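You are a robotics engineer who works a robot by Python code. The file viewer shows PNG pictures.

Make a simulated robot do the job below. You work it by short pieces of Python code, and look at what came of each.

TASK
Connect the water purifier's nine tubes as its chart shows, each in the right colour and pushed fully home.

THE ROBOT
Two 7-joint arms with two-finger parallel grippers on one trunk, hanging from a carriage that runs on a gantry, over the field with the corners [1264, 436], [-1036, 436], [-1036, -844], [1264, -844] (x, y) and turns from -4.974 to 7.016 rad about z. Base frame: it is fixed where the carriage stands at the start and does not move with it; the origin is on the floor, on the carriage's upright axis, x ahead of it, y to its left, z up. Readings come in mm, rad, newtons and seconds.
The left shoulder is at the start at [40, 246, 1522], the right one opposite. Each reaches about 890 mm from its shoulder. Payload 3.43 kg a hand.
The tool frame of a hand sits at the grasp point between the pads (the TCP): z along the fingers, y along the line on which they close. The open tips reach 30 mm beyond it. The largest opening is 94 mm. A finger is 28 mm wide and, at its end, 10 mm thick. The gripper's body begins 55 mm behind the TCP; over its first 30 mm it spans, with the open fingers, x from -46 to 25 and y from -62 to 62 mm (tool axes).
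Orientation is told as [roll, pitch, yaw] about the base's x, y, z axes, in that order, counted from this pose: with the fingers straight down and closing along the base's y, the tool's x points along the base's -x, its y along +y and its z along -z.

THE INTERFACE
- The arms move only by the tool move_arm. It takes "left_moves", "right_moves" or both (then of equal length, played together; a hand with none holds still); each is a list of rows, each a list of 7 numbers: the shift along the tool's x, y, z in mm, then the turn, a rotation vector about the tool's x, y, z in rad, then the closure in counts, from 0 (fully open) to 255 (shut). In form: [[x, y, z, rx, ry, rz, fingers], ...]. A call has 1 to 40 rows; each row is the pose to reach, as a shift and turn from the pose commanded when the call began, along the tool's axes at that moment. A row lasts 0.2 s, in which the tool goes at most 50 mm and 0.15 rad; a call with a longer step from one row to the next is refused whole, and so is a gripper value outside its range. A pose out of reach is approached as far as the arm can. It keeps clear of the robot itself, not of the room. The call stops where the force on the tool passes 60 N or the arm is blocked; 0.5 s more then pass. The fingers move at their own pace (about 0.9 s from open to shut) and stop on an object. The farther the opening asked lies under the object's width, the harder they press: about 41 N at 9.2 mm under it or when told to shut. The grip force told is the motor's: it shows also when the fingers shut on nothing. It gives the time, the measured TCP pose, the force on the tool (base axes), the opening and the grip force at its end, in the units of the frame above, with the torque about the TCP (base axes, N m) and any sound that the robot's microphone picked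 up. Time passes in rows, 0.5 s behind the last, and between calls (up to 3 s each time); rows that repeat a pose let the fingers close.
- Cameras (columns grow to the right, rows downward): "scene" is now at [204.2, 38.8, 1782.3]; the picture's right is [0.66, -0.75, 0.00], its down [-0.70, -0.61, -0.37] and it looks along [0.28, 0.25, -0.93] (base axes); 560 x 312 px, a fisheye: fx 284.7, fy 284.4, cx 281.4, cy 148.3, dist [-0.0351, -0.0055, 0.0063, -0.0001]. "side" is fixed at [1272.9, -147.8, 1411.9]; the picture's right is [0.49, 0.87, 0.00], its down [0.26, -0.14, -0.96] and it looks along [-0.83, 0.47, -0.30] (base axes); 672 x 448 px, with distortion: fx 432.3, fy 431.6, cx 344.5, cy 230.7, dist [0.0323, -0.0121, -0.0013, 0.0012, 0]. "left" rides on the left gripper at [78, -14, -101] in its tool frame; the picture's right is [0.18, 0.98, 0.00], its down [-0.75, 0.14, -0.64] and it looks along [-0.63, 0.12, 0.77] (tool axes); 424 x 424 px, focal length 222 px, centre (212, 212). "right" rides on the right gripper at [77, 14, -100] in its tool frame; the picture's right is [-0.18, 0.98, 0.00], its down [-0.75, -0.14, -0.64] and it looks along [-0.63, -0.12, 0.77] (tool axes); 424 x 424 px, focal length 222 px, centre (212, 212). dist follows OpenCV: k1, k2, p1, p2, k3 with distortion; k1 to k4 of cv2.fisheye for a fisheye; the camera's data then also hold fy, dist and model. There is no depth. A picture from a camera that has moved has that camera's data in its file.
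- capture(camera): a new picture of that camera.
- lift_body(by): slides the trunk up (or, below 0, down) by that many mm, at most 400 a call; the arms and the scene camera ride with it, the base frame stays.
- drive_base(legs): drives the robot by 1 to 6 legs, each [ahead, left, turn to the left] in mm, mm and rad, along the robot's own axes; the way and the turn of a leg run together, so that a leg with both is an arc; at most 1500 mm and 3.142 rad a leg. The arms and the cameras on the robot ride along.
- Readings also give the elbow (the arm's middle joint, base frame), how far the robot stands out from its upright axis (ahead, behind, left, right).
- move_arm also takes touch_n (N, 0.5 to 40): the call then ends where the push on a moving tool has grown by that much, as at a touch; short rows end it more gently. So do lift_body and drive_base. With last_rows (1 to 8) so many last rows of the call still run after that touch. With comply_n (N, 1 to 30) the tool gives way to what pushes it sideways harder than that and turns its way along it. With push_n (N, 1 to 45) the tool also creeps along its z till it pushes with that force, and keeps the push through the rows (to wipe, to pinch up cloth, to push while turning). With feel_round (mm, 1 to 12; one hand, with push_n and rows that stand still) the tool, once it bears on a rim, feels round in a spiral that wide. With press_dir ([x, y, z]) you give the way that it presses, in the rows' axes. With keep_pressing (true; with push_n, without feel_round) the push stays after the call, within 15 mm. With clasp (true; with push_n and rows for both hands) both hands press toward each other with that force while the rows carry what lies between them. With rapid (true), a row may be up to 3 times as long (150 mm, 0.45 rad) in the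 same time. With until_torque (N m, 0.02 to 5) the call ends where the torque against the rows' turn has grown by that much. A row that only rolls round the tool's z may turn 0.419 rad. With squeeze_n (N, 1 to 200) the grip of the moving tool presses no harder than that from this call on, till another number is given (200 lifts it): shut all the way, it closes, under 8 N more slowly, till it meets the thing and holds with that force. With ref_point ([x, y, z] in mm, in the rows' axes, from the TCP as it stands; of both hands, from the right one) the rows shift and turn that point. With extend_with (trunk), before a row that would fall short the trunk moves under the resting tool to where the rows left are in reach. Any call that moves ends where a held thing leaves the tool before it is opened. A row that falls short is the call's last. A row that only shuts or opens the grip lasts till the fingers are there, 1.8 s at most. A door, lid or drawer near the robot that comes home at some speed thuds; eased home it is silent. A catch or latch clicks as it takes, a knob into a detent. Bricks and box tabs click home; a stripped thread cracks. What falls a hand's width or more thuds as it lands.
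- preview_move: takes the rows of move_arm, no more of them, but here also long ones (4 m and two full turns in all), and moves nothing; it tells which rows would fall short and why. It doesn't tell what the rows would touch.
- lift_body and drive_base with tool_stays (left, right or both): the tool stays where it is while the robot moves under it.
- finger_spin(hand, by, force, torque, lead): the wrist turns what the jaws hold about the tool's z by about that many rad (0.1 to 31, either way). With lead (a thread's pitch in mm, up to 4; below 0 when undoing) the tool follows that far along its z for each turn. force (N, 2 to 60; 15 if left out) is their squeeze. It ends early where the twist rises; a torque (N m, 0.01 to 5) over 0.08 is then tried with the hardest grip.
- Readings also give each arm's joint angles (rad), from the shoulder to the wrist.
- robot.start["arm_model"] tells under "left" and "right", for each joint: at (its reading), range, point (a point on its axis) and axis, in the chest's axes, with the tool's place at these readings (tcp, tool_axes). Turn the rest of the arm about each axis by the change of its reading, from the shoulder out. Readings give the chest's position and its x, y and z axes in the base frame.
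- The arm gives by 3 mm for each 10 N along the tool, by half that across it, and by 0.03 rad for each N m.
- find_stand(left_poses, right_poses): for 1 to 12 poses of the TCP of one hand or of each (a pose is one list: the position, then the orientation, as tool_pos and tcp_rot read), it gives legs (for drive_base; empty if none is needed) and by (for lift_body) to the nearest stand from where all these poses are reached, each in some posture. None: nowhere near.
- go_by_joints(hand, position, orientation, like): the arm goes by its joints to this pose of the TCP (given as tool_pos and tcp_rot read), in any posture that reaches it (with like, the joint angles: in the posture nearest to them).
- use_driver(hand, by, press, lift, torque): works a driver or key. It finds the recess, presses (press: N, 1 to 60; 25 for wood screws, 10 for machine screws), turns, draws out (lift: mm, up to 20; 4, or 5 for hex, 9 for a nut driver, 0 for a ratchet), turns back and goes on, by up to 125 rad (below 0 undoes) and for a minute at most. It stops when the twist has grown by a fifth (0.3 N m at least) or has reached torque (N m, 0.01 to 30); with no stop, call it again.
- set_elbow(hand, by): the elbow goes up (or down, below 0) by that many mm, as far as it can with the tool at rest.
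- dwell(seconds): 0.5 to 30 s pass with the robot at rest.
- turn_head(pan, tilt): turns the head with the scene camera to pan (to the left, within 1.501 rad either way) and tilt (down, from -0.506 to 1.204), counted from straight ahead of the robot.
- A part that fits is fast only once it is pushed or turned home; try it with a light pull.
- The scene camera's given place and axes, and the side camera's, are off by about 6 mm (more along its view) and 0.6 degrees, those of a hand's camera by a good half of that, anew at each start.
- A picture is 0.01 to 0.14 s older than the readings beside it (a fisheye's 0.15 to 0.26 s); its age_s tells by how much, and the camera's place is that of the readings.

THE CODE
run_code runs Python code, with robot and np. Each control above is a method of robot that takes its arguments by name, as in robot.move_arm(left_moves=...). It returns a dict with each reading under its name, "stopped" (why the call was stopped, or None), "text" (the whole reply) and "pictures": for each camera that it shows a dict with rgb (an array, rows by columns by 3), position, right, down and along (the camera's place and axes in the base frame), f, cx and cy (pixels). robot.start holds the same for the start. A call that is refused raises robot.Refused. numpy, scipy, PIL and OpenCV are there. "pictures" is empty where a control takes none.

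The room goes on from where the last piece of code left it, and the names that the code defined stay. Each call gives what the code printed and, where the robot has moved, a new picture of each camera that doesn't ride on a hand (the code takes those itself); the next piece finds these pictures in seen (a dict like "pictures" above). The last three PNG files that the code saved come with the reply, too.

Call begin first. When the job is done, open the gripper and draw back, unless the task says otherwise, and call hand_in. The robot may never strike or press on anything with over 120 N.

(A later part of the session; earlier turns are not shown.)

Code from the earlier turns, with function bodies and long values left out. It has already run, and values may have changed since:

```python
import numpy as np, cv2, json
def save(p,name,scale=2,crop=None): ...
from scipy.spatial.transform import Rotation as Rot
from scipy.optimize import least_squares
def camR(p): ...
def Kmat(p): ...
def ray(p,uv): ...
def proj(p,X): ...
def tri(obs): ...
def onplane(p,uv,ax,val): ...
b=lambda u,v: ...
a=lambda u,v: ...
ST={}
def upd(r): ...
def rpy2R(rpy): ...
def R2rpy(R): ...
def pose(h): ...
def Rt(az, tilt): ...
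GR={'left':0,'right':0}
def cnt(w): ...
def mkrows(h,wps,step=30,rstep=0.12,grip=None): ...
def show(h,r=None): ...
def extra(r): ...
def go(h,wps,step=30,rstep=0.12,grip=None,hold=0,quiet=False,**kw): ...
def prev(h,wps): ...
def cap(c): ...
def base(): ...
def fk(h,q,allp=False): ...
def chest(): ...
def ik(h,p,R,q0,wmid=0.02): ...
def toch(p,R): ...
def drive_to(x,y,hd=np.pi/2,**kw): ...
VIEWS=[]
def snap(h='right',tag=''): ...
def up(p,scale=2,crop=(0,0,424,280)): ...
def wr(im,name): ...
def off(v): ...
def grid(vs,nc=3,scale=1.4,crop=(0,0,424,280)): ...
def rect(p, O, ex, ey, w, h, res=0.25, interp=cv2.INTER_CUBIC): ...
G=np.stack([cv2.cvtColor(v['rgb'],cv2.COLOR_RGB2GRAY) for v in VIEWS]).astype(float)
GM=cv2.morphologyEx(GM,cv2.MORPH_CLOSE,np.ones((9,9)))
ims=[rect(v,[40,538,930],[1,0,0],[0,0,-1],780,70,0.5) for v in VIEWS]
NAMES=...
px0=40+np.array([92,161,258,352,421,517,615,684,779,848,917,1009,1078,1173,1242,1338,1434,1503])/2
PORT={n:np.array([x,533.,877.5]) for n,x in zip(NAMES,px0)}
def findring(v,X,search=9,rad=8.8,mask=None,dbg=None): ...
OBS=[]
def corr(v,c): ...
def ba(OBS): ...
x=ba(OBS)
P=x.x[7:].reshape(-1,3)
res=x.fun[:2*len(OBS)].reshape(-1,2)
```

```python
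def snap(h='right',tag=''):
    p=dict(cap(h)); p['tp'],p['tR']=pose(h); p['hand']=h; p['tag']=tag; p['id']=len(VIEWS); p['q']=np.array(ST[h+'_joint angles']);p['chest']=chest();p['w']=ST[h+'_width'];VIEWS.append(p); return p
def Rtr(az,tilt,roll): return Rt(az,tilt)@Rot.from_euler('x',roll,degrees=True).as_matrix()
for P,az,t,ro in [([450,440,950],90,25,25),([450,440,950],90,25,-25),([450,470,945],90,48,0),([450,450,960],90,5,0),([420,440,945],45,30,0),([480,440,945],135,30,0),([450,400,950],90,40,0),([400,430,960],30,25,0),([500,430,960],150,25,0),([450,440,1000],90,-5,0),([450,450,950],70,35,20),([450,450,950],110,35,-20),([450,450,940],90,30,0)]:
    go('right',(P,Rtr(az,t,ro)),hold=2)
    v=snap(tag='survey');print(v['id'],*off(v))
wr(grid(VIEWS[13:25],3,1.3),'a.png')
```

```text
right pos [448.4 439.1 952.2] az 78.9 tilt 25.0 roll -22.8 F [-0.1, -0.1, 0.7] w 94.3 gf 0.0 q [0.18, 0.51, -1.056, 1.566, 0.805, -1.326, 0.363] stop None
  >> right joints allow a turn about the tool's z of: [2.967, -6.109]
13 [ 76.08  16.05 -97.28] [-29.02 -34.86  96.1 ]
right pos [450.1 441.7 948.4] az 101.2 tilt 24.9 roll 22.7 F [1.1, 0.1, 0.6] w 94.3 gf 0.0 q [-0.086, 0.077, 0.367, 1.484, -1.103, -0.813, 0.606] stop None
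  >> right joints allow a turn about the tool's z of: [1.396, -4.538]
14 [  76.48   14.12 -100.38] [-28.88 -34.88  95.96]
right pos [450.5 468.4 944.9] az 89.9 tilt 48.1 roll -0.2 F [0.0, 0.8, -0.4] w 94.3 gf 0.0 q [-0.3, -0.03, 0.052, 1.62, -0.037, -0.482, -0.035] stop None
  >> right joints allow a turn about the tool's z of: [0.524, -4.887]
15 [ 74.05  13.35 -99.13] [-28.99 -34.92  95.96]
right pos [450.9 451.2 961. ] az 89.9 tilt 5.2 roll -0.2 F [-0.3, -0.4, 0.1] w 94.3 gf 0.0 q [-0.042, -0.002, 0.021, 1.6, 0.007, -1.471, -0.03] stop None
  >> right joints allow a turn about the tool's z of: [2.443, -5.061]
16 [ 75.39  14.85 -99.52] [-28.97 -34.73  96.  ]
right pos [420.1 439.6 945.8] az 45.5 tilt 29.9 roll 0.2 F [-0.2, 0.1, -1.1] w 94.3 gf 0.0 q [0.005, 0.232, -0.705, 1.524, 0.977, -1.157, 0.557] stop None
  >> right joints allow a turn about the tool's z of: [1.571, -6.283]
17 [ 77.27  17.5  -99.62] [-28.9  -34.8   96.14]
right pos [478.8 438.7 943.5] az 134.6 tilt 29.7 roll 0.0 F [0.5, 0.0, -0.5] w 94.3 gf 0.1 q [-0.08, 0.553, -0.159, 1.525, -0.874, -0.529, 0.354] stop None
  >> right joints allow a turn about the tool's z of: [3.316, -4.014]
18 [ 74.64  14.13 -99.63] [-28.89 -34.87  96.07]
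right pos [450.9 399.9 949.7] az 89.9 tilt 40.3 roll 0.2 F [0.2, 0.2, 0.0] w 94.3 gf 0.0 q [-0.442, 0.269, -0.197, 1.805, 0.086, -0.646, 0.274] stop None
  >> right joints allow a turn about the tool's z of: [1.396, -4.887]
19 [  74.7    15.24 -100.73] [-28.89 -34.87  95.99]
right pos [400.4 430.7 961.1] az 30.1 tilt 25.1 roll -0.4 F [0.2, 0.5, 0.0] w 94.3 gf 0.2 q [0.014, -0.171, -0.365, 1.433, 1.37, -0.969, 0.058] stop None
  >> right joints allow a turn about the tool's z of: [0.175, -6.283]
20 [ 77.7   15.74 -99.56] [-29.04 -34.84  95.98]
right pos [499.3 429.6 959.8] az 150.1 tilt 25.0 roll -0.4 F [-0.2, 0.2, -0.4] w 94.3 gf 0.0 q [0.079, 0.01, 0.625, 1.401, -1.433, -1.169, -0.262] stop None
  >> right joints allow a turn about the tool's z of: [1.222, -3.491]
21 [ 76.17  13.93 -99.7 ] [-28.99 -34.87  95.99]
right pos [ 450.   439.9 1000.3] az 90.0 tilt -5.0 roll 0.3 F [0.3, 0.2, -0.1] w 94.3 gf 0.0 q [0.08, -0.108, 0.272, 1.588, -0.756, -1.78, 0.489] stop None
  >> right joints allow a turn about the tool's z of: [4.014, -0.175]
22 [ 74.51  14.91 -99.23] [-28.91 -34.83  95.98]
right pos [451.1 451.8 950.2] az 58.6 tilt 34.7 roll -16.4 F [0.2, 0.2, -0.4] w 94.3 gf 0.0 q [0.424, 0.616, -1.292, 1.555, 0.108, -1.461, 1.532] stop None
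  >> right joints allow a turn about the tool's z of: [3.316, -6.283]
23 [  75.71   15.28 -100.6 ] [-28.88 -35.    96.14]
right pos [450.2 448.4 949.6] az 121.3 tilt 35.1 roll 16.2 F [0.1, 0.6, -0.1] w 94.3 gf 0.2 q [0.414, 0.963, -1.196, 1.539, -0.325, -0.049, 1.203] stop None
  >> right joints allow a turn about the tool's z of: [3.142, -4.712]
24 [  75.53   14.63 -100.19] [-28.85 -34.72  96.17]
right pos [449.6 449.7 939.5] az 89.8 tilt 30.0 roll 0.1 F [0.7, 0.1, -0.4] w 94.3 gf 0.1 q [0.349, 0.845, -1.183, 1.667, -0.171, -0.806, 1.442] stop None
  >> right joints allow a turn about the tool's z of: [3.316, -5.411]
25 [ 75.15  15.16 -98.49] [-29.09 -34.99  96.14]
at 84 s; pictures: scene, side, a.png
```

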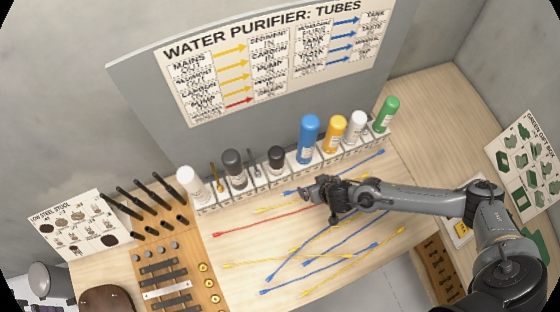

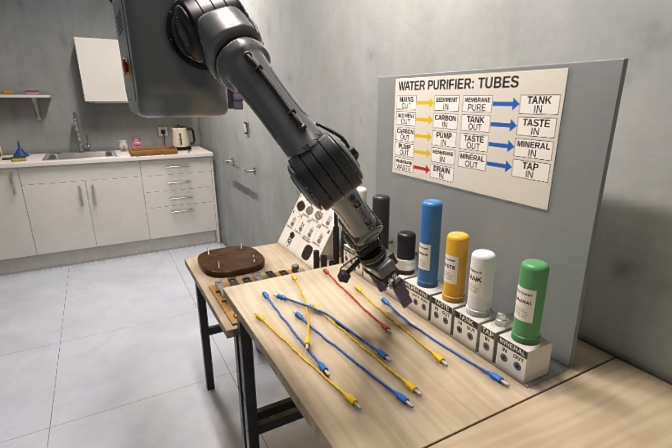

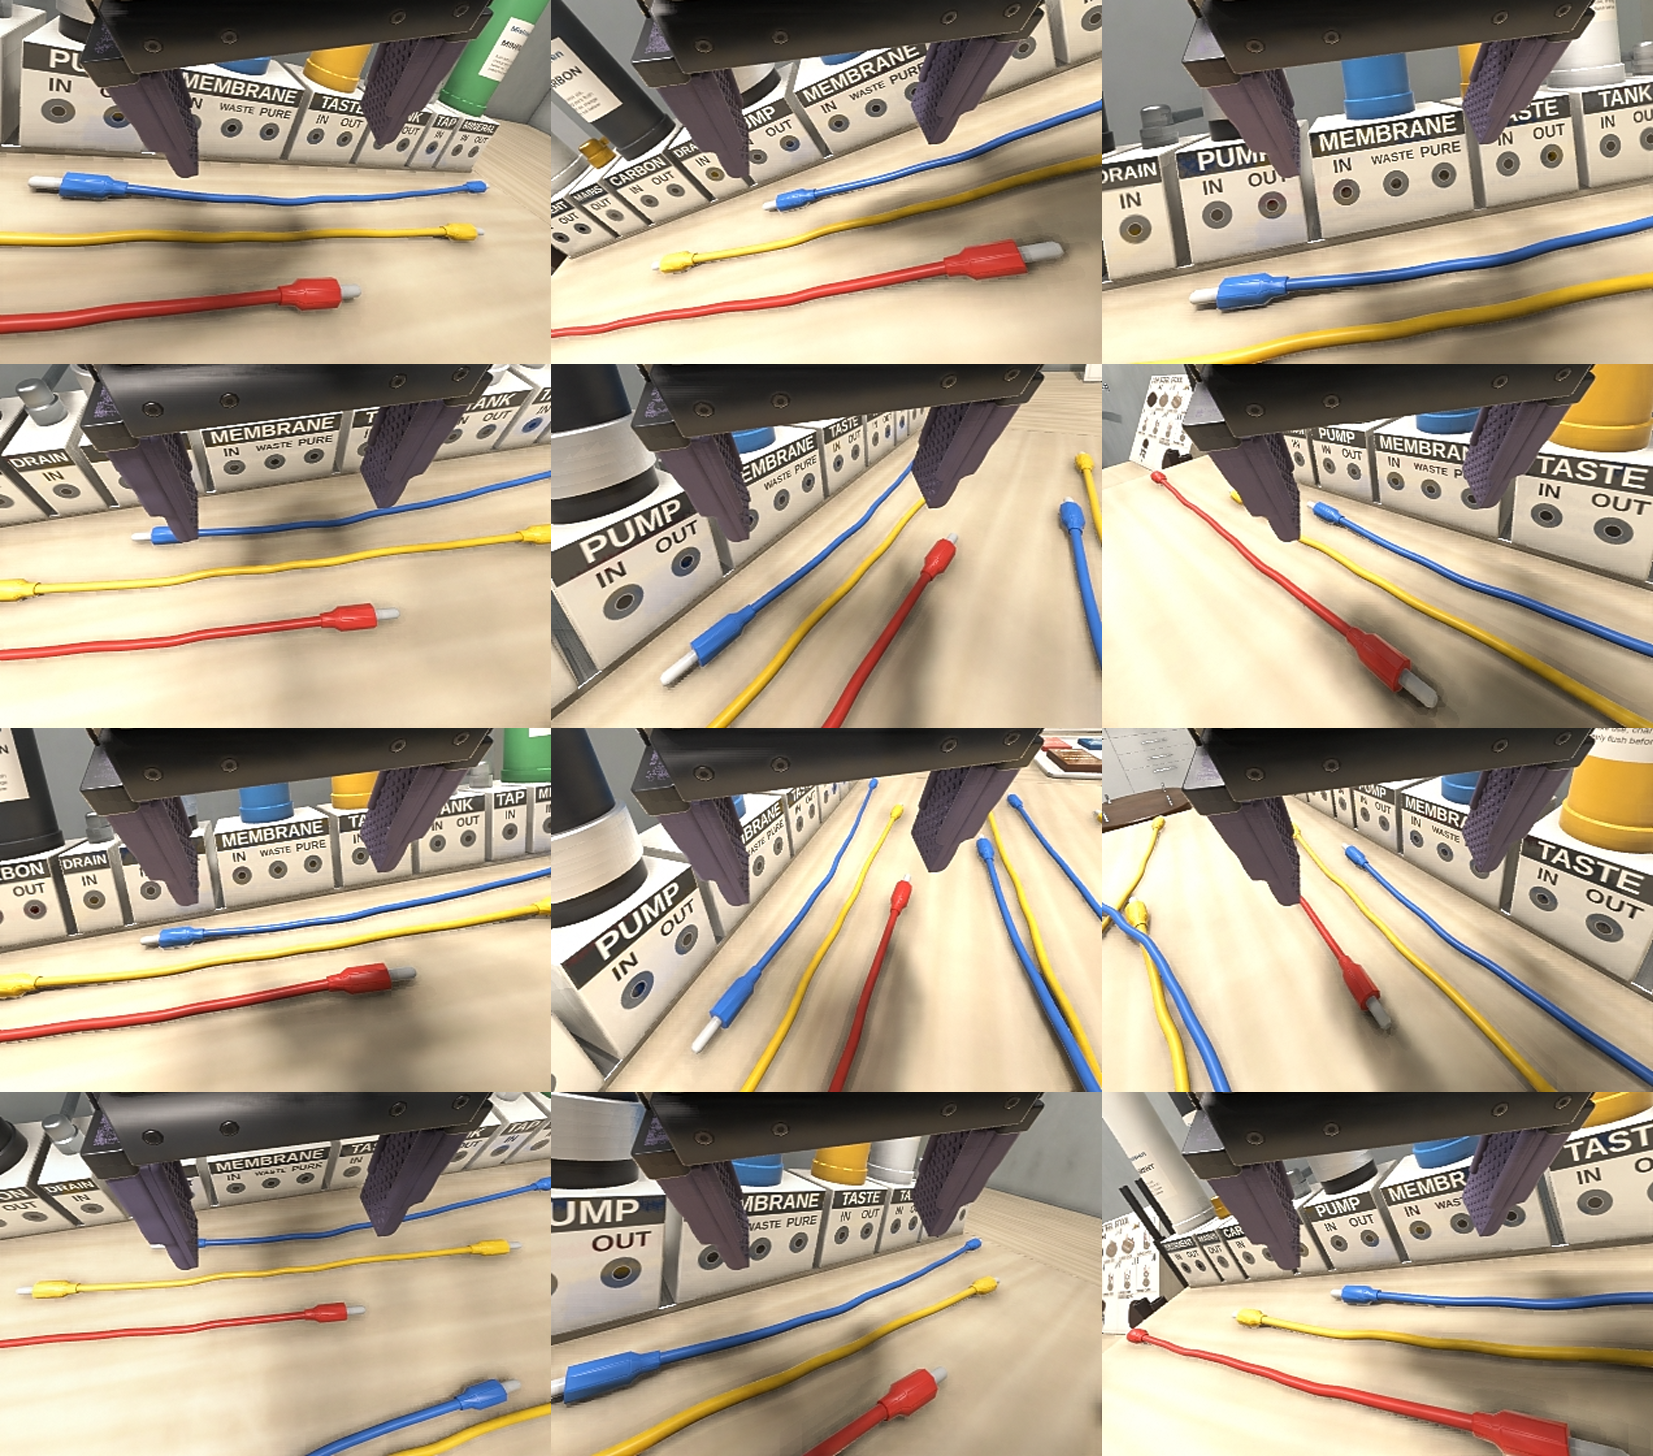

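```python
CC=np.r_[x.x[:3],x.x[3:7]/200]
gaps=np.array([0,34,48,48,34,48,48,34,48,34,34,48,34,48,34,48,48,34.]);U=np.cumsum(gaps)
def portsP(t): return np.c_[t[0]+U*t[4],t[1]+(U-350)*t[3]/350,t[2]+0*U]
t0=np.array([79.5,526.7,889,0,1]);PORT=dict(zip(NAMES,portsP(t0)))
OBS=[]
for v in VIEWS:
    w=corr(v,CC)
    for k,n in enumerate(NAMES):
        f=findring(w,PORT[n],search=6,rad=8.4,mask=GM)
        if f: OBS.append((v['id'],k,f[0]))
print(len(OBS),np.bincount([o[0] for o in OBS]))
offs=np.array([off(v)[0] for v in VIEWS]);Ro=Rot.from_rotvec(np.radians([off(v)[1] for v in VIEWS])).mean().as_matrix();To=offs.mean(0);print(To,offs.std(0))
def fromtool(v,p,R):
    w=dict(v);w['position']=p+R@To;w['right'],w['down'],w['along']=(R@Ro).T;return w
def src(v,mode):
    if mode=='cam': return v
    if mode=='tcp': return fromtool(v,v['tp'],v['tR'])
    if mode=='fk':
        p,R=fk('right',v['q']);c,C=v['chest'];return fromtool(v,c+C@p,C@R)
def ba(OBS,mode,fixf=True):
    ids=sorted(set(o[0] for o in OBS));S={i:src(VIEWS[i],mode) for i in ids}
    def f(x):
        c=np.r_[x[:3],x[3:7]/200];P=portsP(x[7:]);cv_={i:corr(S[i],c) for i in ids}
        return np.r_[np.concatenate([proj(cv_[i],P[k])[0]-uv for i,k,uv in OBS]),x[6]*(20 if fixf else .1)]
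    x=least_squares(f,np.r_[np.zeros(7),t0]);sg=np.std(x.fun)
    print(mode,x.x,'rms %.3f'%sg,'\n   sd',sg*np.sqrt(np.diag(np.linalg.inv(x.jac.T@x.jac))));return x
for m in('cam','tcp'): x=ba(OBS,m);ba(OBS,m,False)
for m in('cam','tcp','fk'): ba([o for o in OBS if o[0]>=13],m)
```

```text
136 [7 7 6 5 4 5 5 5 5 6 5 4 7 5 4 9 4 5 6 4 5 5 5 4 3 6]
[ 75.87  15.01 -99.3 ] [0.89 0.85 0.96]
cam [  5.96   5.08 -10.51  -0.59   0.84  -0.88  -0.    80.14 527.59 887.3    0.24   1.  ] rms 0.797 
   sd [0.47 0.67 0.21 0.4  0.31 0.17 0.04 0.32 0.16 0.45 0.25 0.  ]
cam [  5.94   5.06 -10.21  -0.61   0.85  -0.88  -0.32  80.15 527.57 887.31   0.24   1.  ] rms 0.797 
   sd [0.47 0.68 0.98 0.41 0.31 0.17 1.04 0.32 0.18 0.45 0.25 0.  ]
tcp [  4.74   2.25 -10.62  -1.08   0.77  -0.61  -0.    81.44 525.94 885.36  -0.51   1.  ] rms 0.752 
   sd [0.44 0.64 0.2  0.38 0.29 0.16 0.04 0.3  0.15 0.42 0.24 0.  ]
tcp [  4.71   2.2   -9.97  -1.14   0.79  -0.6   -0.72  81.47 525.89 885.38  -0.52   1.  ] rms 0.751 
   sd [0.44 0.64 0.91 0.39 0.29 0.16 0.97 0.3  0.17 0.42 0.24 0.  ]
cam [  6.92   2.   -16.37  -2.    -0.75   0.5   -0.    67.24 529.86 883.8   -4.96   1.04] rms 0.713 
   sd [0.78 0.83 1.18 0.47 0.57 0.28 0.04 2.69 0.39 0.83 0.82 0.01]
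tcp [  4.63   3.48  -8.57  -0.66   0.92  -1.22   0.    86.18 525.37 886.64   0.33   0.99] rms 0.535 
   sd [0.55 0.59 0.83 0.35 0.42 0.21 0.03 1.91 0.27 0.59 0.58 0.01]
fk [  3.73   4.28  -5.35  -1.18   1.87  -0.71  -0.    94.07 524.38 890.37   1.16   0.96] rms 0.791 
   sd [0.79 0.85 1.21 0.52 0.62 0.32 0.04 2.76 0.39 0.85 0.84 0.01]
at 84 s; pictures: none, as the robot has not moved
```

```python
def grip(h,w=None,c=None,n=1,**kw):
    c=cnt(w) if c is None else c;GR[h]=c
    r=upd(robot.move_arm(**{h+'_moves':[[0,0,0,0,0,0,c]]*n},**kw));extra(r);print('width',ST[h+'_width'],'gf',ST[h+'_grip_force']);return r
go('right',([660,400,930],Rt(80,0)))
FV=[]
for w in(94,60,30,14,0):
    grip('right',w,n=1);FV.append(snap(tag='finger'))
CC=np.array([5.3,3.6,-10.5,-0.85/200,0.8/200,-0.75/200,0])
ims=[]
for v in FV:
    w=corr(fromtool(v,np.zeros(3),np.eye(3)),CC)
    crop=(110,120,320,260);k=4
    im=up(v,k,crop)
    for sy in(-1,1):
        pts=np.array([[14,0,0],[14,0,30],[-14,0,30],[-14,0,0]],float)+[0,sy*v['w']/2,0]
        uv=proj(w,pts);q=np.c_[(crop[2]-.5-uv[:,0])*k-.5,(crop[3]-.5-uv[:,1])*k-.5]
        cv2.polylines(im,[q.round().astype(np.int32)],False,(0,255,0),1)
    ims.append(im)
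wr(grid(ims,2),'a.png')
```

```text
right pos [660.2 401.1 930.5] az 80.3 tilt -0.1 roll 0.3 F [0.8, -0.1, -0.6] w 94.3 gf 0.1 q [0.436, 0.988, -0.942, 1.272, -1.011, -0.374, 1.717] stop None
  >> right joints allow a turn about the tool's z of: [5.934, -5.236]
  >> right joints allow a turn about the tool's z of: [5.934, -5.236]
width 94.3 gf 0.1
  >> right joints allow a turn about the tool's z of: [5.934, -5.236]
width 59.8 gf 0.0
  >> right joints allow a turn about the tool's z of: [5.934, -5.236]
width 30.3 gf 0.0
  >> right joints allow a turn about the tool's z of: [5.934, -5.236]
width 13.8 gf 0.1
  >> right joints allow a turn about the tool's z of: [5.934, -5.236]
width 0.0 gf 31.7
at 90 s; pictures: scene, side, a.png
```

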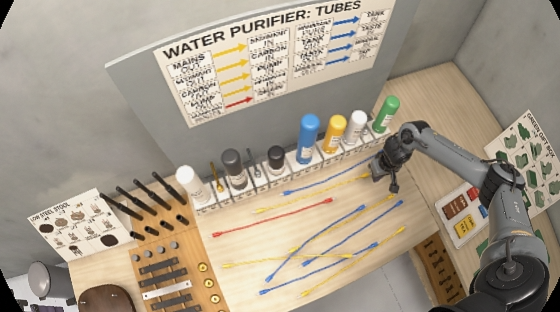

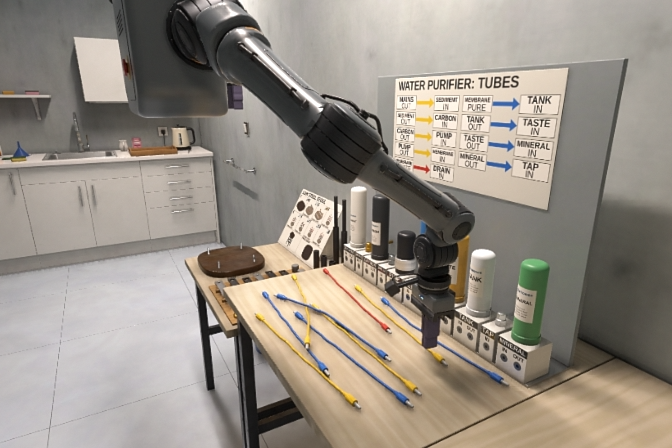

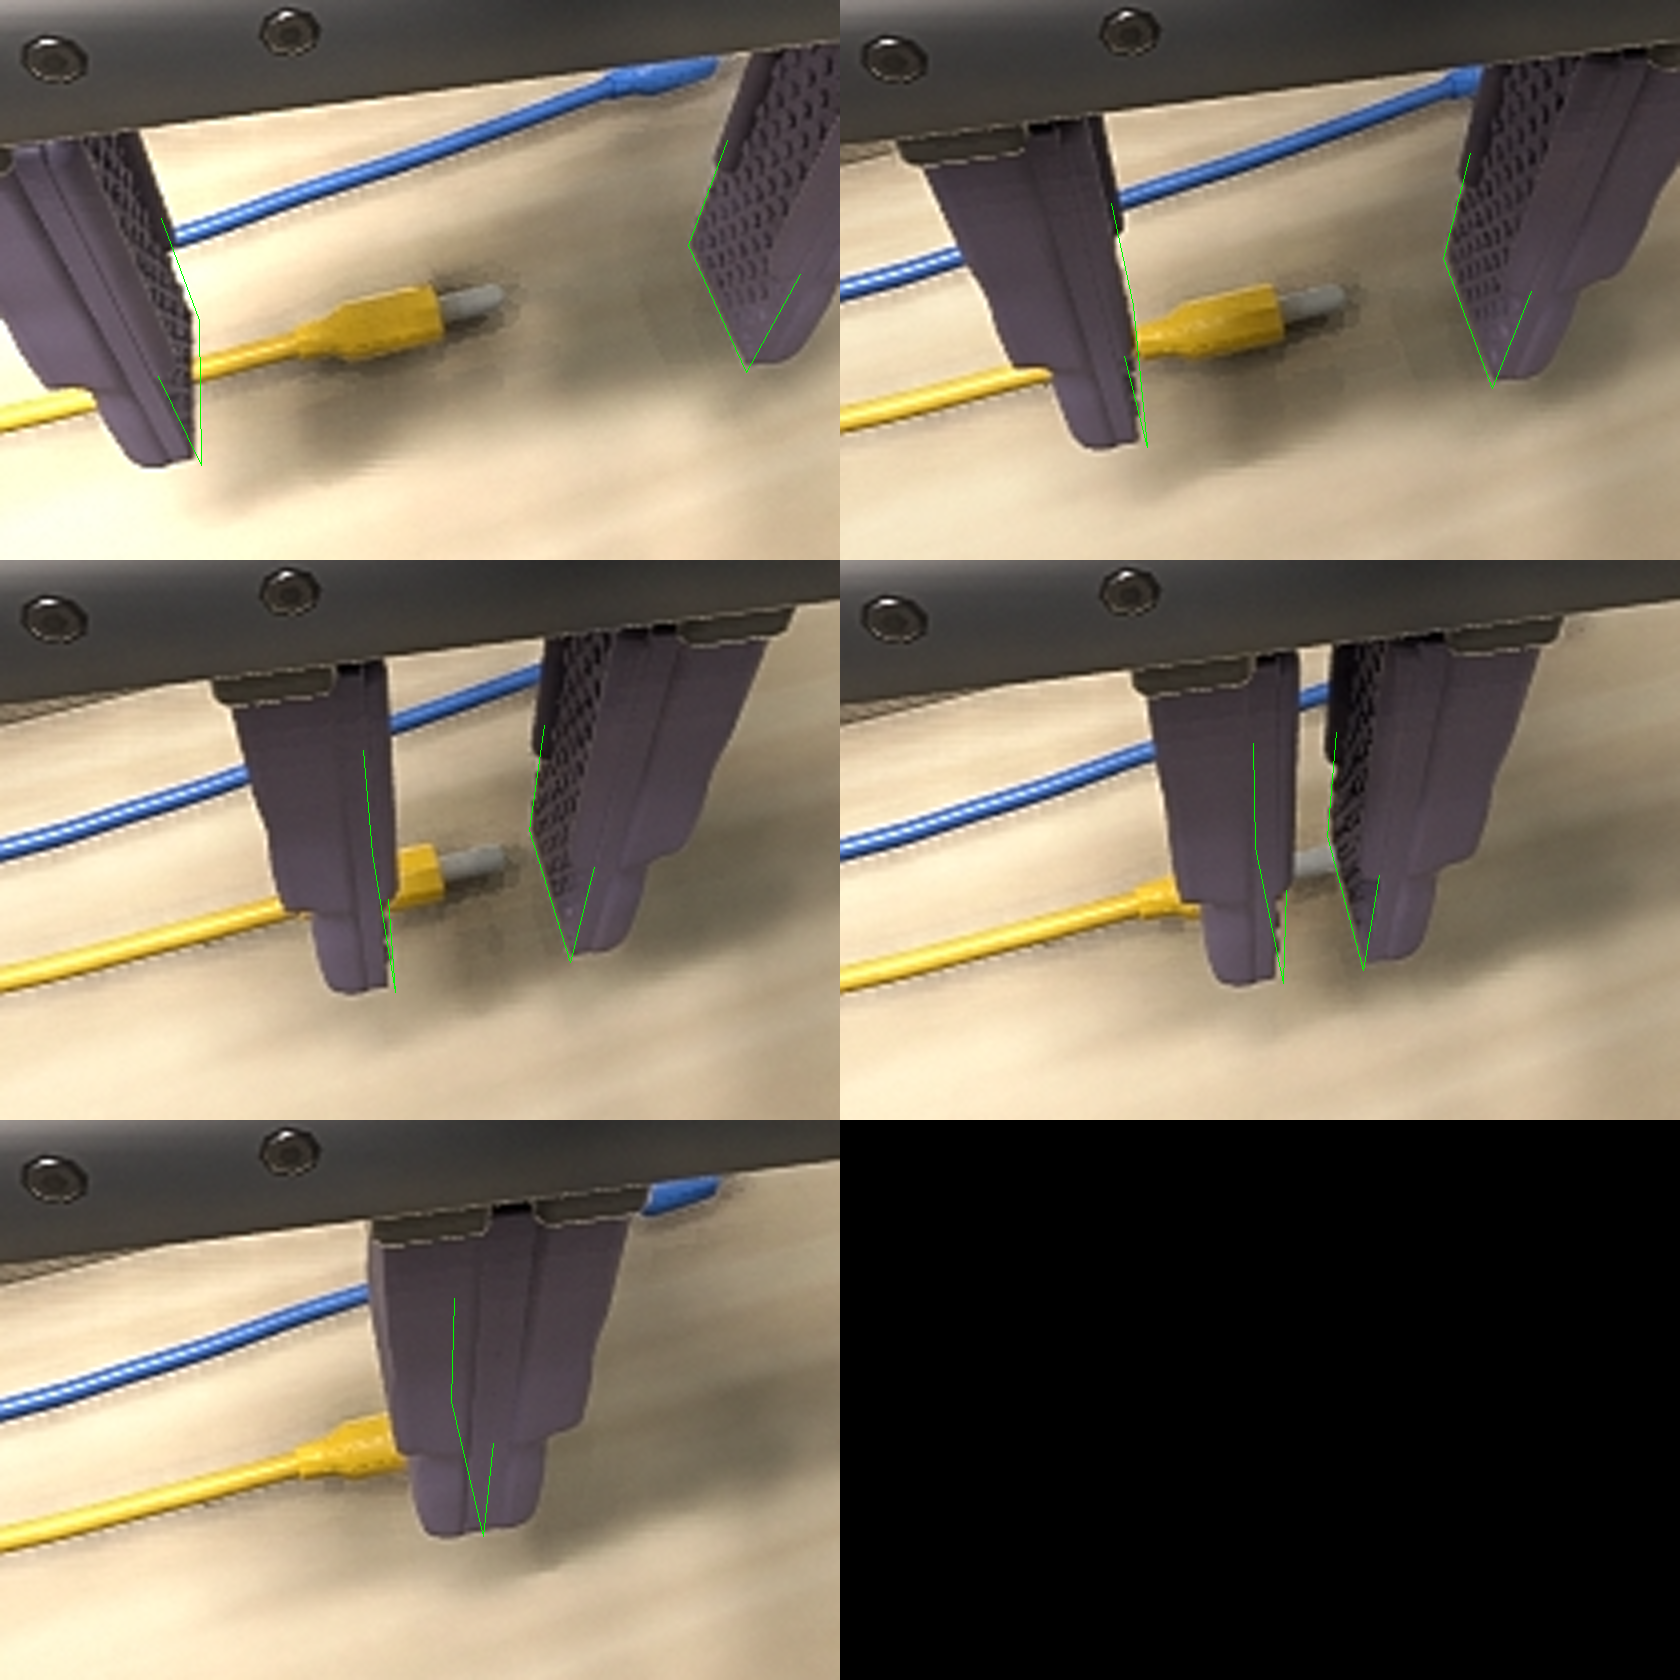

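```python
def cal(v):
    t=fromtool(v,v['tp'],v['tR']);w=dict(v)
    w['position']=(t['position']+v['position'])/2
    w['right'],w['down'],w['along']=Rot.from_matrix(np.stack([camR(t),camR(v)])).mean().as_matrix().T
    return corr(w,CC)
def extra(r):
    ls=[l for l in r['text'].split('\n') if not any(l.startswith(k) for k in('time_s','left_','right_','trunk travel','robot x','stands out','chest','head pan','right joints allow','left joints allow'))]
    if ls: print('  >>',' | '.join(ls))
def ba2(OBS):
    ids=sorted(set(o[0] for o in OBS));S={i:cal(VIEWS[i]) for i in ids}
    def f(x):
        P=portsP(x);return np.concatenate([proj(S[i],P[k])[0]-uv for i,k,uv in OBS])
    x=least_squares(f,t0);print(x.x,np.std(x.fun));return x.x
tP=ba2(OBS);PORT=dict(zip(NAMES,portsP(tP)))
go('right',([660,405,905],Rt(90,0)))
r=go('right',([660,405,875],Rt(90,0)),step=2,touch_n=3)
v=snap();print(cal(v)['position']-v['tR']@(To+Ro@CC[:3]))
go('right',([660,405,915],Rt(90,25)))
r=go('right',([660,405,875],Rt(90,25)),step=2,touch_n=3)
v=snap();print(cal(v)['position']-v['tR']@(To+Ro@CC[:3]))
go('right',([660,405,930],Rt(90,25)))
```

```text
[ 80.87 526.76 886.27  -0.13   1.  ] 0.5903199412550367
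right pos [660.9 404.9 902.5] az 89.9 tilt -0.3 roll -0.2 F [0.2, -0.9, 1.1] w 0.0 gf 31.7 q [0.468, 0.925, -1.004, 1.155, -0.955, -0.358, 1.499] stop None
right pos [660.1 404.9 879.3] az 90.0 tilt 0.2 roll -0.1 F [0.8, 0.0, -0.8] w 0.0 gf 32.1 q [0.483, 0.881, -1.058, 1.068, -0.894, -0.323, 1.463] stop stopped in row 14 (right hand): the force on the tool changed by as much as was asked; the commanded pose now lies on the row's line, as far along as the tool got
  >> stopped in row 14 (right hand): the force on the tool changed by as much as was asked; the commanded pose now lies on the row's line, as far along as the tool got
[659.84 405.49 879.66]
right pos [659.8 405.9 915. ] az 89.8 tilt 25.1 roll 0.1 F [0.5, 0.2, -0.2] w 0.0 gf 31.7 q [0.18, 1.129, -1.016, 1.485, -0.262, -0.342, 1.428] stop None
right pos [659.1 403.5 883.9] az 89.9 tilt 25.1 roll 0.1 F [-0.8, 0.8, 0.6] w 0.0 gf 32.0 q [0.182, 1.044, -1.03, 1.365, -0.227, -0.305, 1.374] stop stopped in row 20 (right hand): the force on the tool changed by as much as was asked; the commanded pose now lies on the row's line, as far along as the tool got
  >> stopped in row 20 (right hand): the force on the tool changed by as much as was asked; the commanded pose now lies on the row's line, as far along as the tool got
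[658.76 404.46 883.62]
right pos [659.6 406.1 929.7] az 90.5 tilt 25.1 roll -0.4 F [-0.1, 0.2, -0.5] w 0.0 gf 31.8 q [0.171, 1.155, -0.99, 1.531, -0.29, -0.363, 1.433] stop None
at 102 s; pictures: scene, side
```

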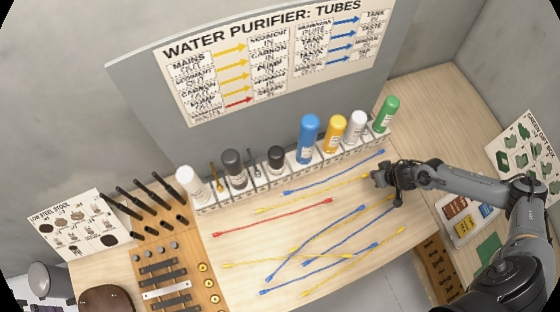

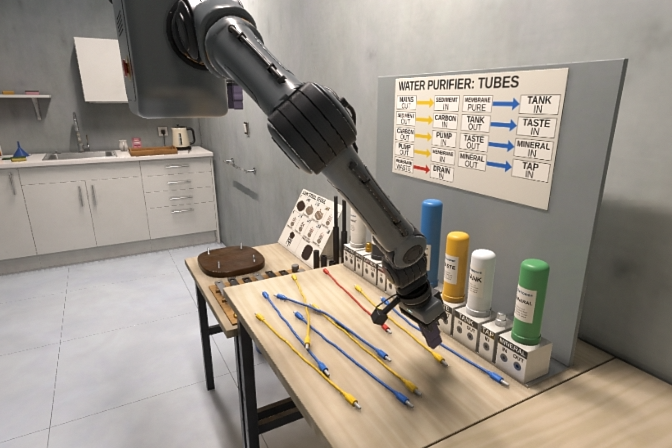

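```python
ZT=850.0
def gridlines(im,O,ex,ey,res,stepmm=10,lab=(0,1)):
    im=im.copy();h,w=im.shape[:2]
    a,b=lab;sa=ex[a];sb=ey[b]
    ov=im.copy()
    for val in np.arange(np.ceil(min(O[a],O[a]+sa*w*res)/stepmm)*stepmm,max(O[a],O[a]+sa*w*res),stepmm):
        u=int(round((val-O[a])/sa/res));cv2.line(ov,(u,0),(u,h),(0,120,0),1);cv2.putText(im,'%d'%val,(u+2,12),0,.4,(0,0,0),1);cv2.putText(ov,'%d'%val,(u+2,12),0,.4,(0,0,0),1)
    for val in np.arange(np.ceil(min(O[b],O[b]+sb*h*res)/stepmm)*stepmm,max(O[b],O[b]+sb*h*res),stepmm):
        u=int(round((val-O[b])/sb/res));cv2.line(ov,(0,u),(w,u),(0,120,0),1);cv2.putText(im,'%d'%val,(2,u-2),0,.4,(0,0,0),1);cv2.putText(ov,'%d'%val,(2,u-2),0,.4,(0,0,0),1)
    return cv2.addWeighted(im,.65,ov,.35,0)
def top(w,x0,y0,x1,y1,z=857,res=0.15,st=10):
    O=[x0,y1,z];return gridlines(rect(w,O,[1,0,0],[0,-1,0],x1-x0,y1-y0,res),O,[1,0,0],[0,-1,0],res,st)
ims=[top(cal(VIEWS[i]),440,380,520,425,res=0.1) for i in(7,16,22,14,17,18)]
wr(grid(ims,2),'a.png')
ims=[top(cal(VIEWS[i]),330,510,530,610,z=z,res=0.25) for i,z in((7,925),(0,925),(16,925),(19,925))]
wr(grid(ims,2),'b.png')
O=[400,526.8,940];wr(gridlines(rect(cal(VIEWS[15]),O,[1,0,0],[0,0,-1],120,100,.12),O,[1,0,0],[0,0,-1],.12,10,(0,2)),'c.png')
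```

```text
at 102 s; pictures: a.png, b.png, c.png
```

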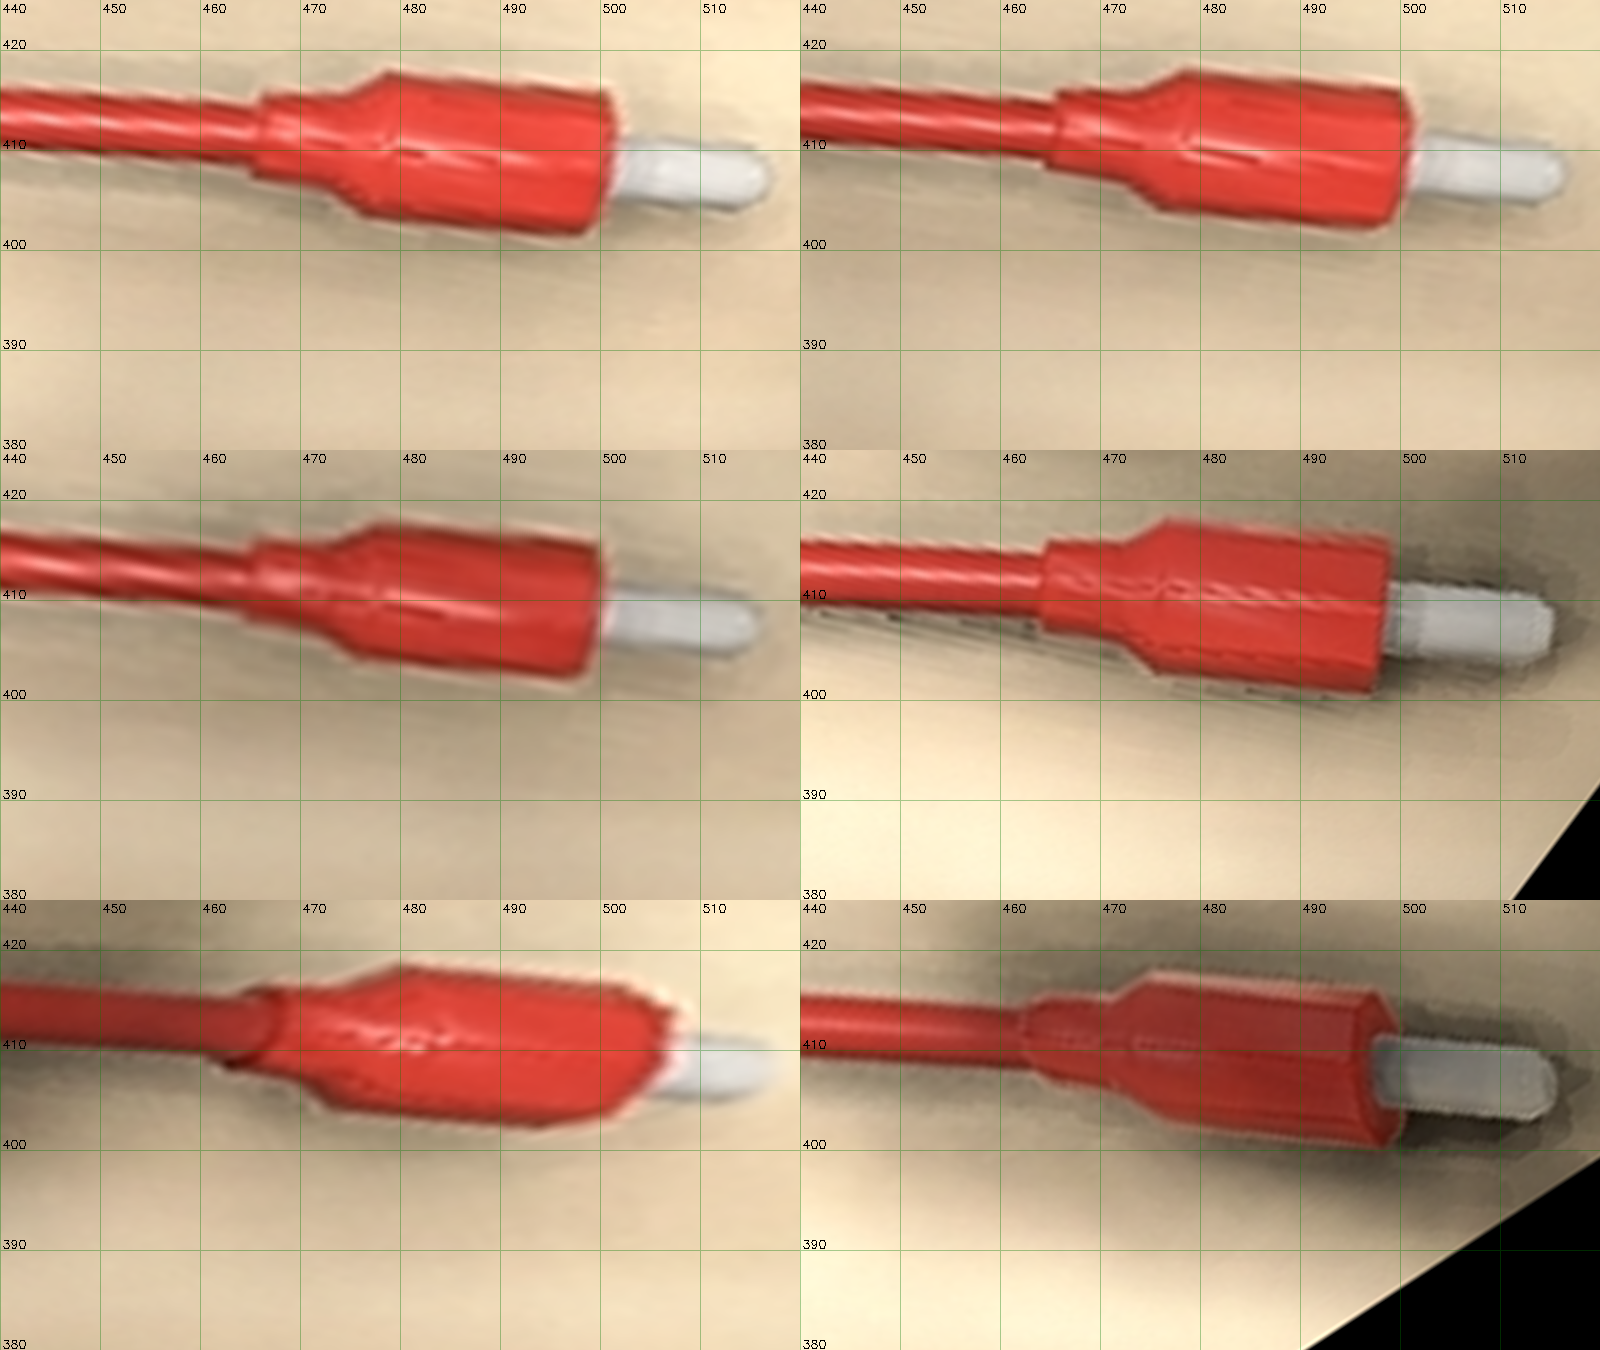

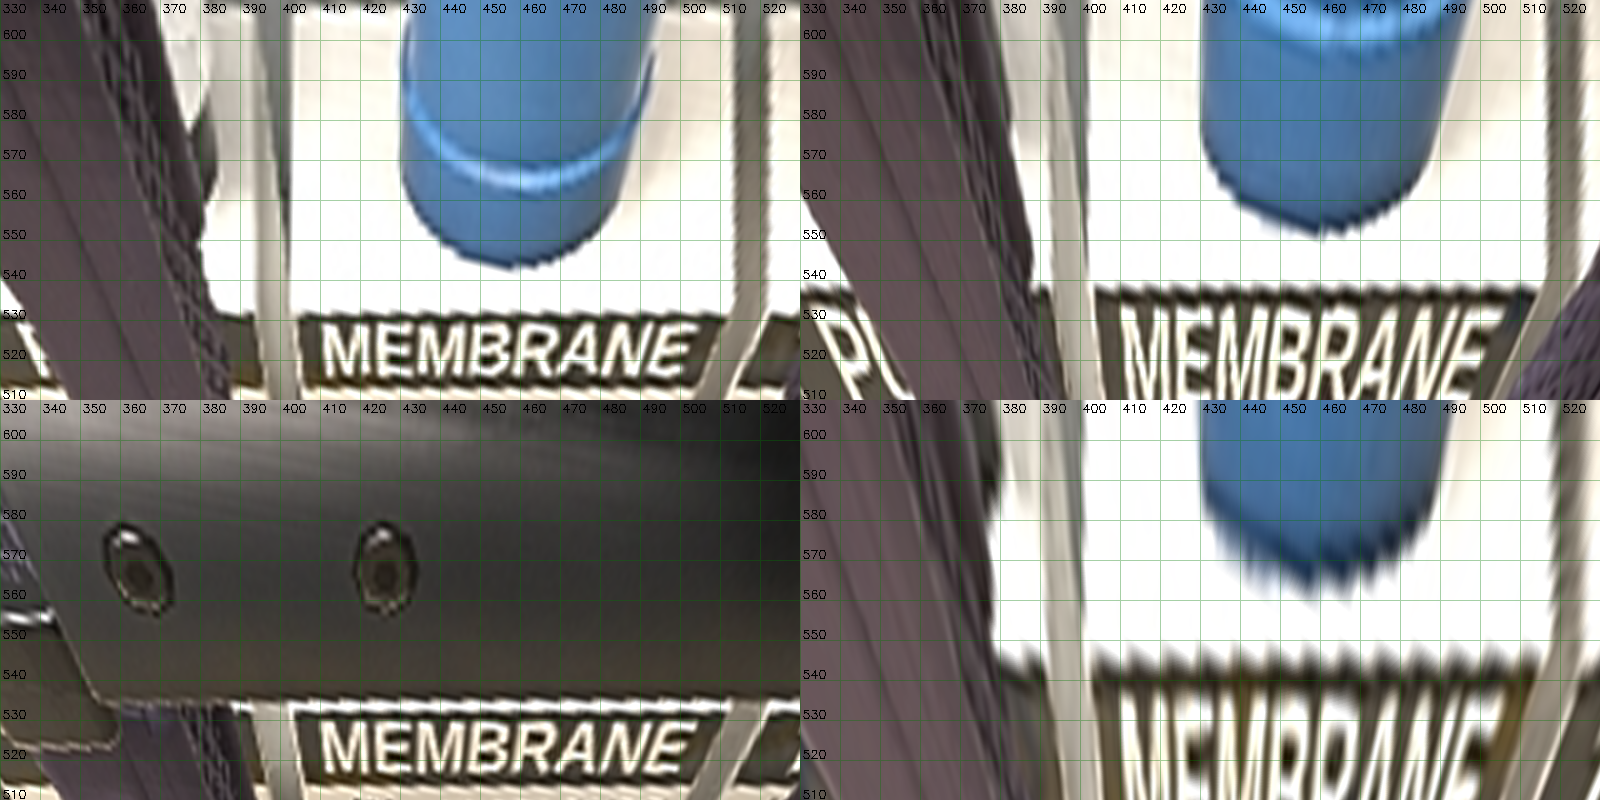

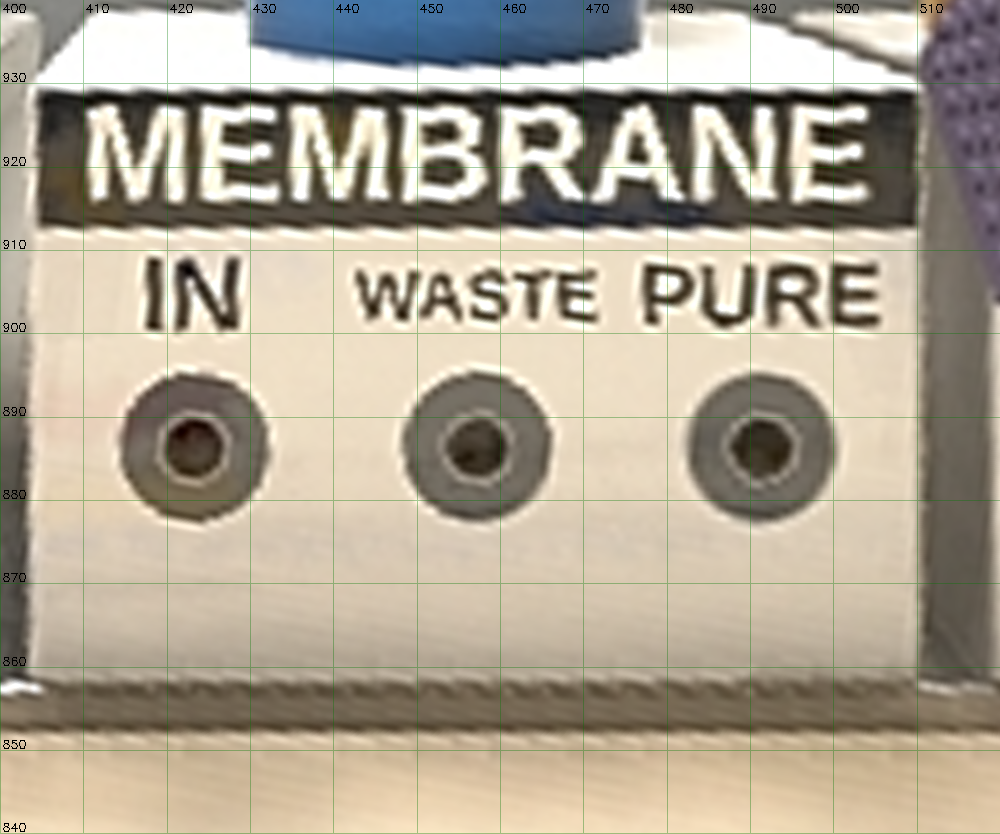

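```python
TC=To+Ro@CC[:3]; RC=Ro@Rot.from_rotvec(CC[3:6]).as_matrix()   # camera in the tool frame
EST={}
def rmean(Rs,w=None): return Rot.from_matrix(np.stack(Rs)).mean(w).as_matrix()
def rawpose(h): return np.array(ST[h+'_tool_pos'],float),rpy2R(ST[h+'_tcp_rot'])
def pose(h):
    e=EST.get(h);p,R=rawpose(h)
    if e is not None and np.linalg.norm(e[0]-p)<3.5 and Rot.from_matrix(e[1].T@R).magnitude()<0.02: return e[0].copy(),e[1].copy()
    return p,R
NW={}
def go(h,wps,step=30,rstep=0.12,grip=None,hold=0,quiet=False,**kw):
    if isinstance(wps,tuple): wps=[wps]
    pt,Rt_=pose(h)
    for a_,b_ in wps:
        if a_ is not None: pt=np.array(a_,float)
        if b_ is not None: Rt_=b_
    rows=mkrows(h,wps,step,rstep,grip); rows+=[rows[-1]]*hold
    assert len(rows)<=40,len(rows)
    if grip is not None: GR[h]=grip
    r=upd(robot.move_arm(**{h+'_moves':rows},**kw))
    p,R=rawpose(h)
    if r['stopped'] is None and np.linalg.norm(p-pt)<3 and not any(k in kw for k in('push_n','comply_n')):
        EST[h]=(.6*pt+.4*p,rmean([Rt_,R],[.6,.4]));NW[h]=2.5
    else:
        EST[h]=(p,R);NW[h]=1
        if r['stopped'] is None and np.linalg.norm(p-pt)>=3: print('  !! off target by',p-pt)
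    if not quiet: show(h)
    extra(r); return r
def mkcam(v,p,R):
    w=dict(v);w['position']=p+R@TC;w['right'],w['down'],w['along']=(R@RC).T;w['tp']=p;w['tR']=R;return w
def look(tag=''):
    h='right';v=dict(cap(h));p,R=pose(h)
    Rc=camR(v)@Ro.T;pc=v['position']-Rc@To;n=NW.get(h,1)
    if v.get('position') is not None and not np.allclose(v['position'],NW.get('last',0)):
        p=(n*p+pc)/(n+1);R=rmean([R,Rc],[n,1]);EST[h]=(p,R);NW[h]=n+1;NW['last']=v['position']
    w=mkcam(v,p,R);w['id']=len(VIEWS);w['tag']=tag;w['w']=ST['right_width'];VIEWS.append(w);return w
def cmask(rgb,col):
    a=rgb.astype(np.float32);R,G,B=a[...,0],a[...,1],a[...,2]
    if col=='y': return np.clip(((G-B)/(G+B+20)-0.17)/0.25,0,1)
    if col=='b': return np.clip(((B-R)/(B+R+20)+0.03)/0.33,0,1)
    if col=='r': return np.clip(((R-G)/(R+G+20)-0.12)/0.3,0,1)
PROF=[[(0,6.8),(-22,6.8),(-27,4.3)],[(-27,4.3),(-35,4.0)],[(-35,3.0),(-45,3.0)]]
TIP=[(0,3.15),(14,3.15),(15.7,2.2),(16.5,.8)]
_t=np.linspace(0,2*np.pi,16,endpoint=False)
def dirv(az,pit): a,p=np.radians([az,pit]);return np.array([np.cos(a)*np.cos(p),np.sin(a)*np.cos(p),np.sin(p)])
def hulls(w,P,d,prof):
    e1=np.cross(d,[0,0,1.]);e1/=np.linalg.norm(e1);e2=np.cross(e1,d);out=[]
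    for seg in prof:
        X=np.concatenate([P+s_*d+r_*(np.cos(_t)[:,None]*e1+np.sin(_t)[:,None]*e2) for s_,r_ in seg])
        out.append(cv2.convexHull(proj(w,X).astype(np.float32))[:,0])
    return out
def sdf(H,pts):
    out=np.full(len(pts),1e9)
    for h in H:
        a=h;b=np.roll(h,-1,0);e=b-a;L=np.linalg.norm(e,axis=1);ok=L>1e-4;a=a[ok];e=e[ok]/L[ok,None]
        n=np.c_[e[:,1],-e[:,0]]
        if ((h.mean(0)-a)*n).sum(1).mean()>0: n=-n
        out=np.minimum(out,(pts@n.T-(a*n).sum(1)).max(1))
    return out
from scipy.ndimage import map_coordinates
def fitplug(ws,col,x0,free3d=False,masks=None):
    # x = front-face centre (3), az, pitch
    x=np.array(x0,float);Ms=[cmask(w['rgb'],col) for w in ws]
    for band,soft in((9,4.),(5,2.),(3,1.2)):
        data=[]
        for k,(w,M) in enumerate(zip(ws,Ms)):
            d=dirv(x[3],x[4]);H=hulls(w,x[:3],d,PROF);al=np.concatenate(H)
            lo=np.clip(al.min(0)-band-1,0,423).astype(int);hi=np.clip(al.max(0)+band+2,0,424).astype(int)
            yy,xx=np.mgrid[lo[1]:hi[1],lo[0]:hi[0]];pts=np.c_[xx.ravel(),yy.ravel()].astype(float)
            ok=np.abs(sdf(H,pts))<band
            ok&=sdf(hulls(w,x[:3],d,[[(-44,3.5),(-60,3.5)]]),pts)>band*.6
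            if (w['position']-x[:3])@d>0: ok&=sdf(hulls(w,x[:3],d,[TIP]),pts)>1.5
            if masks is not None and masks[k] is not None: ok&=masks[k][yy.ravel(),xx.ravel()]==0
            Mb=cv2.GaussianBlur(M,(0,0),soft/2.5) if soft>1.5 else M
            data.append((w,pts[ok],Mb[yy.ravel()[ok],xx.ravel()[ok]]))
        def f(z):
            d=dirv(z[3],z[4]);o=[]
            for w,pts,m in data: o.append(1/(1+np.exp(np.clip(sdf(hulls(w,z[:3],d,PROF),pts)*2.4/soft,-30,30)))-m)
            k=0.1 if free3d else 30
            return np.r_[np.concatenate(o),(z[2]-x0[2])*k,(z[4]-x0[4])*k*.5]
        def J(z):
            f0=f(z);return np.stack([(f(z+np.eye(5)[i]*.05)-f0)/.05 for i in range(5)],1)
        r=least_squares(f,x,jac=J,loss='soft_l1',f_scale=.3,max_nfev=25);x=r.x
    return x,float(np.sqrt(np.mean(r.fun**2)))
def overlay(w,P,d,k=6,half=55,c=None,extra_pts=()):
    c=proj(w,P-8*d)[0] if c is None else c
    x0=int(np.clip(c[0]-half,0,424-2*half));y0=int(np.clip(c[1]-half,0,424-2*half));crop=(x0,y0,x0+2*half,y0+2*half)
    im=up(w,k,crop);tq=lambda uv:np.c_[(crop[2]-.5-uv[:,0])*k-.5,(crop[3]-.5-uv[:,1])*k-.5].round().astype(np.int32)
    for h in hulls(w,P,d,PROF+[TIP]): cv2.polylines(im,[tq(h)],True,(0,255,0),1)
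    for X in extra_pts: cv2.polylines(im,[tq(proj(w,X))],True,(255,0,255),1)
    return im
ws=[cal(VIEWS[i]) for i in(7,16,22,14,17,18)]
xr,e=fitplug(ws,'r',[498,407,857,-3,0],True);print(xr,e)
for w in ws: print(fitplug([w],'r',[498,407,xr[2],-3,0]))
wr(grid([overlay(w,xr[:3],dirv(*xr[3:]),5) for w in ws],3),'a.png')
# overview
grip('right',94)
OV=[]
for P in([640,420,1090],[640,300,1090],[430,300,1090],[220,300,1090],[220,420,1090],[430,420,1090]):
    go('right',(P,Rt(90,-5)),step=40);OV.append(look('ov'))
def mosaic(ws,x0=20,y0=110,x1=860,y1=560,res=0.5,z=855,mask=None):
    O=np.array([x0,y1,z],float);acc=None
    for w in ws:
        im=rect(w,O,[1,0,0],[0,-1,0],x1-x0,y1-y0,res)
        m=1-cv2.dilate(GM if mask is None else mask,np.ones((7,7)));m[:2]=0;m[:,:2]=0;m[:,-2:]=0
        yy,xx=np.mgrid[:424,:424];wt=(m*np.exp(-((xx-212)**2+(yy-70)**2)/200**2)).astype(np.float32)
        W=rect({**w,'rgb':wt},O,[1,0,0],[0,-1,0],x1-x0,y1-y0,res,cv2.INTER_LINEAR)
        if acc is None: acc=im.copy();best=W
        else: s_=W>best;acc[s_]=im[s_];best=np.maximum(W,best)
    return gridlines(acc,O,[1,0,0],[0,-1,0],res,50)
wr(mosaic(OV),'b.png')
```

```text
[498.67 408.59 856.25  -6.36   2.21] 0.18636227275714362
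(array([499.49, 408.62, 856.25,  -5.16,   0.  ]), 0.12520463559684608)
(array([499.05, 409.01, 856.25,  -5.29,   0.  ]), 0.12708699389439368)
(array([498.46, 408.99, 856.25,  -5.21,   0.  ]), 0.12695566318164564)
(array([498.21, 408.54, 856.25,  -5.56,   0.  ]), 0.12186502765525771)
(array([499.41, 409.33, 856.25,  -5.17,  -0.  ]), 0.1285965541711258)
(array([498.2 , 408.03, 856.24,  -5.69,   0.  ]), 0.1814037720333706)
width 93.7 gf 0.1
right pos [ 640.8   420.84 1090.08] az 89.9 tilt -5.1 roll 0.1 F [0.5, 0.0, 0.9] w 93.7 gf 0.2 q [0.764, 1.129, -1.005, 1.573, -1.471, -0.278, 1.918] stop None
right pos [ 639.72  299.88 1090.2 ] az 90.0 tilt -5.1 roll 0.0 F [-0.3, -0.2, 0.2] w 93.7 gf 0.0 q [0.679, 1.456, -1.204, 2.005, -1.21, -0.253, 2.056] stop None
right pos [ 429.96  299.36 1089.72] az 90.0 tilt -5.1 roll 0.0 F [0.4, 0.1, 0.3] w 93.7 gf 0.0 q [1.035, 0.942, -1.58, 2.178, -1.41, -0.424, 2.772] stop None
  !! off target by [126.7   1.9   0.6]
right pos [ 346.7  301.9 1090.6] az 90.0 tilt -5.1 roll 0.2 F [0.4, 0.4, -0.6] w 93.7 gf 0.1 q [1.103, 0.668, -1.655, 2.126, -1.447, -0.421, 3.011] stop None
  >> right hand out of reach, approached as far as the arm can: row 3 (row 3: joint 5, 7 at its end (1 is at the shoulder); short by 20.0 mm and 0.0 rad)
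right pos [ 219.88  419.36 1089.36] az 90.0 tilt -5.1 roll 0.0 F [0.7, -0.3, 0.6] w 93.7 gf 0.1 q [1.319, 0.216, -1.785, 1.566, -1.318, -0.154, 2.916] stop None
right pos [ 429.8   420.28 1089.6 ] az 90.0 tilt -4.9 roll -0.1 F [-0.1, 0.2, 0.9] w 93.7 gf 0.0 q [1.398, 0.768, -1.881, 1.829, -1.229, -0.157, 2.615] stop None
at 112 s; pictures: scene, side, a.png, b.png
```

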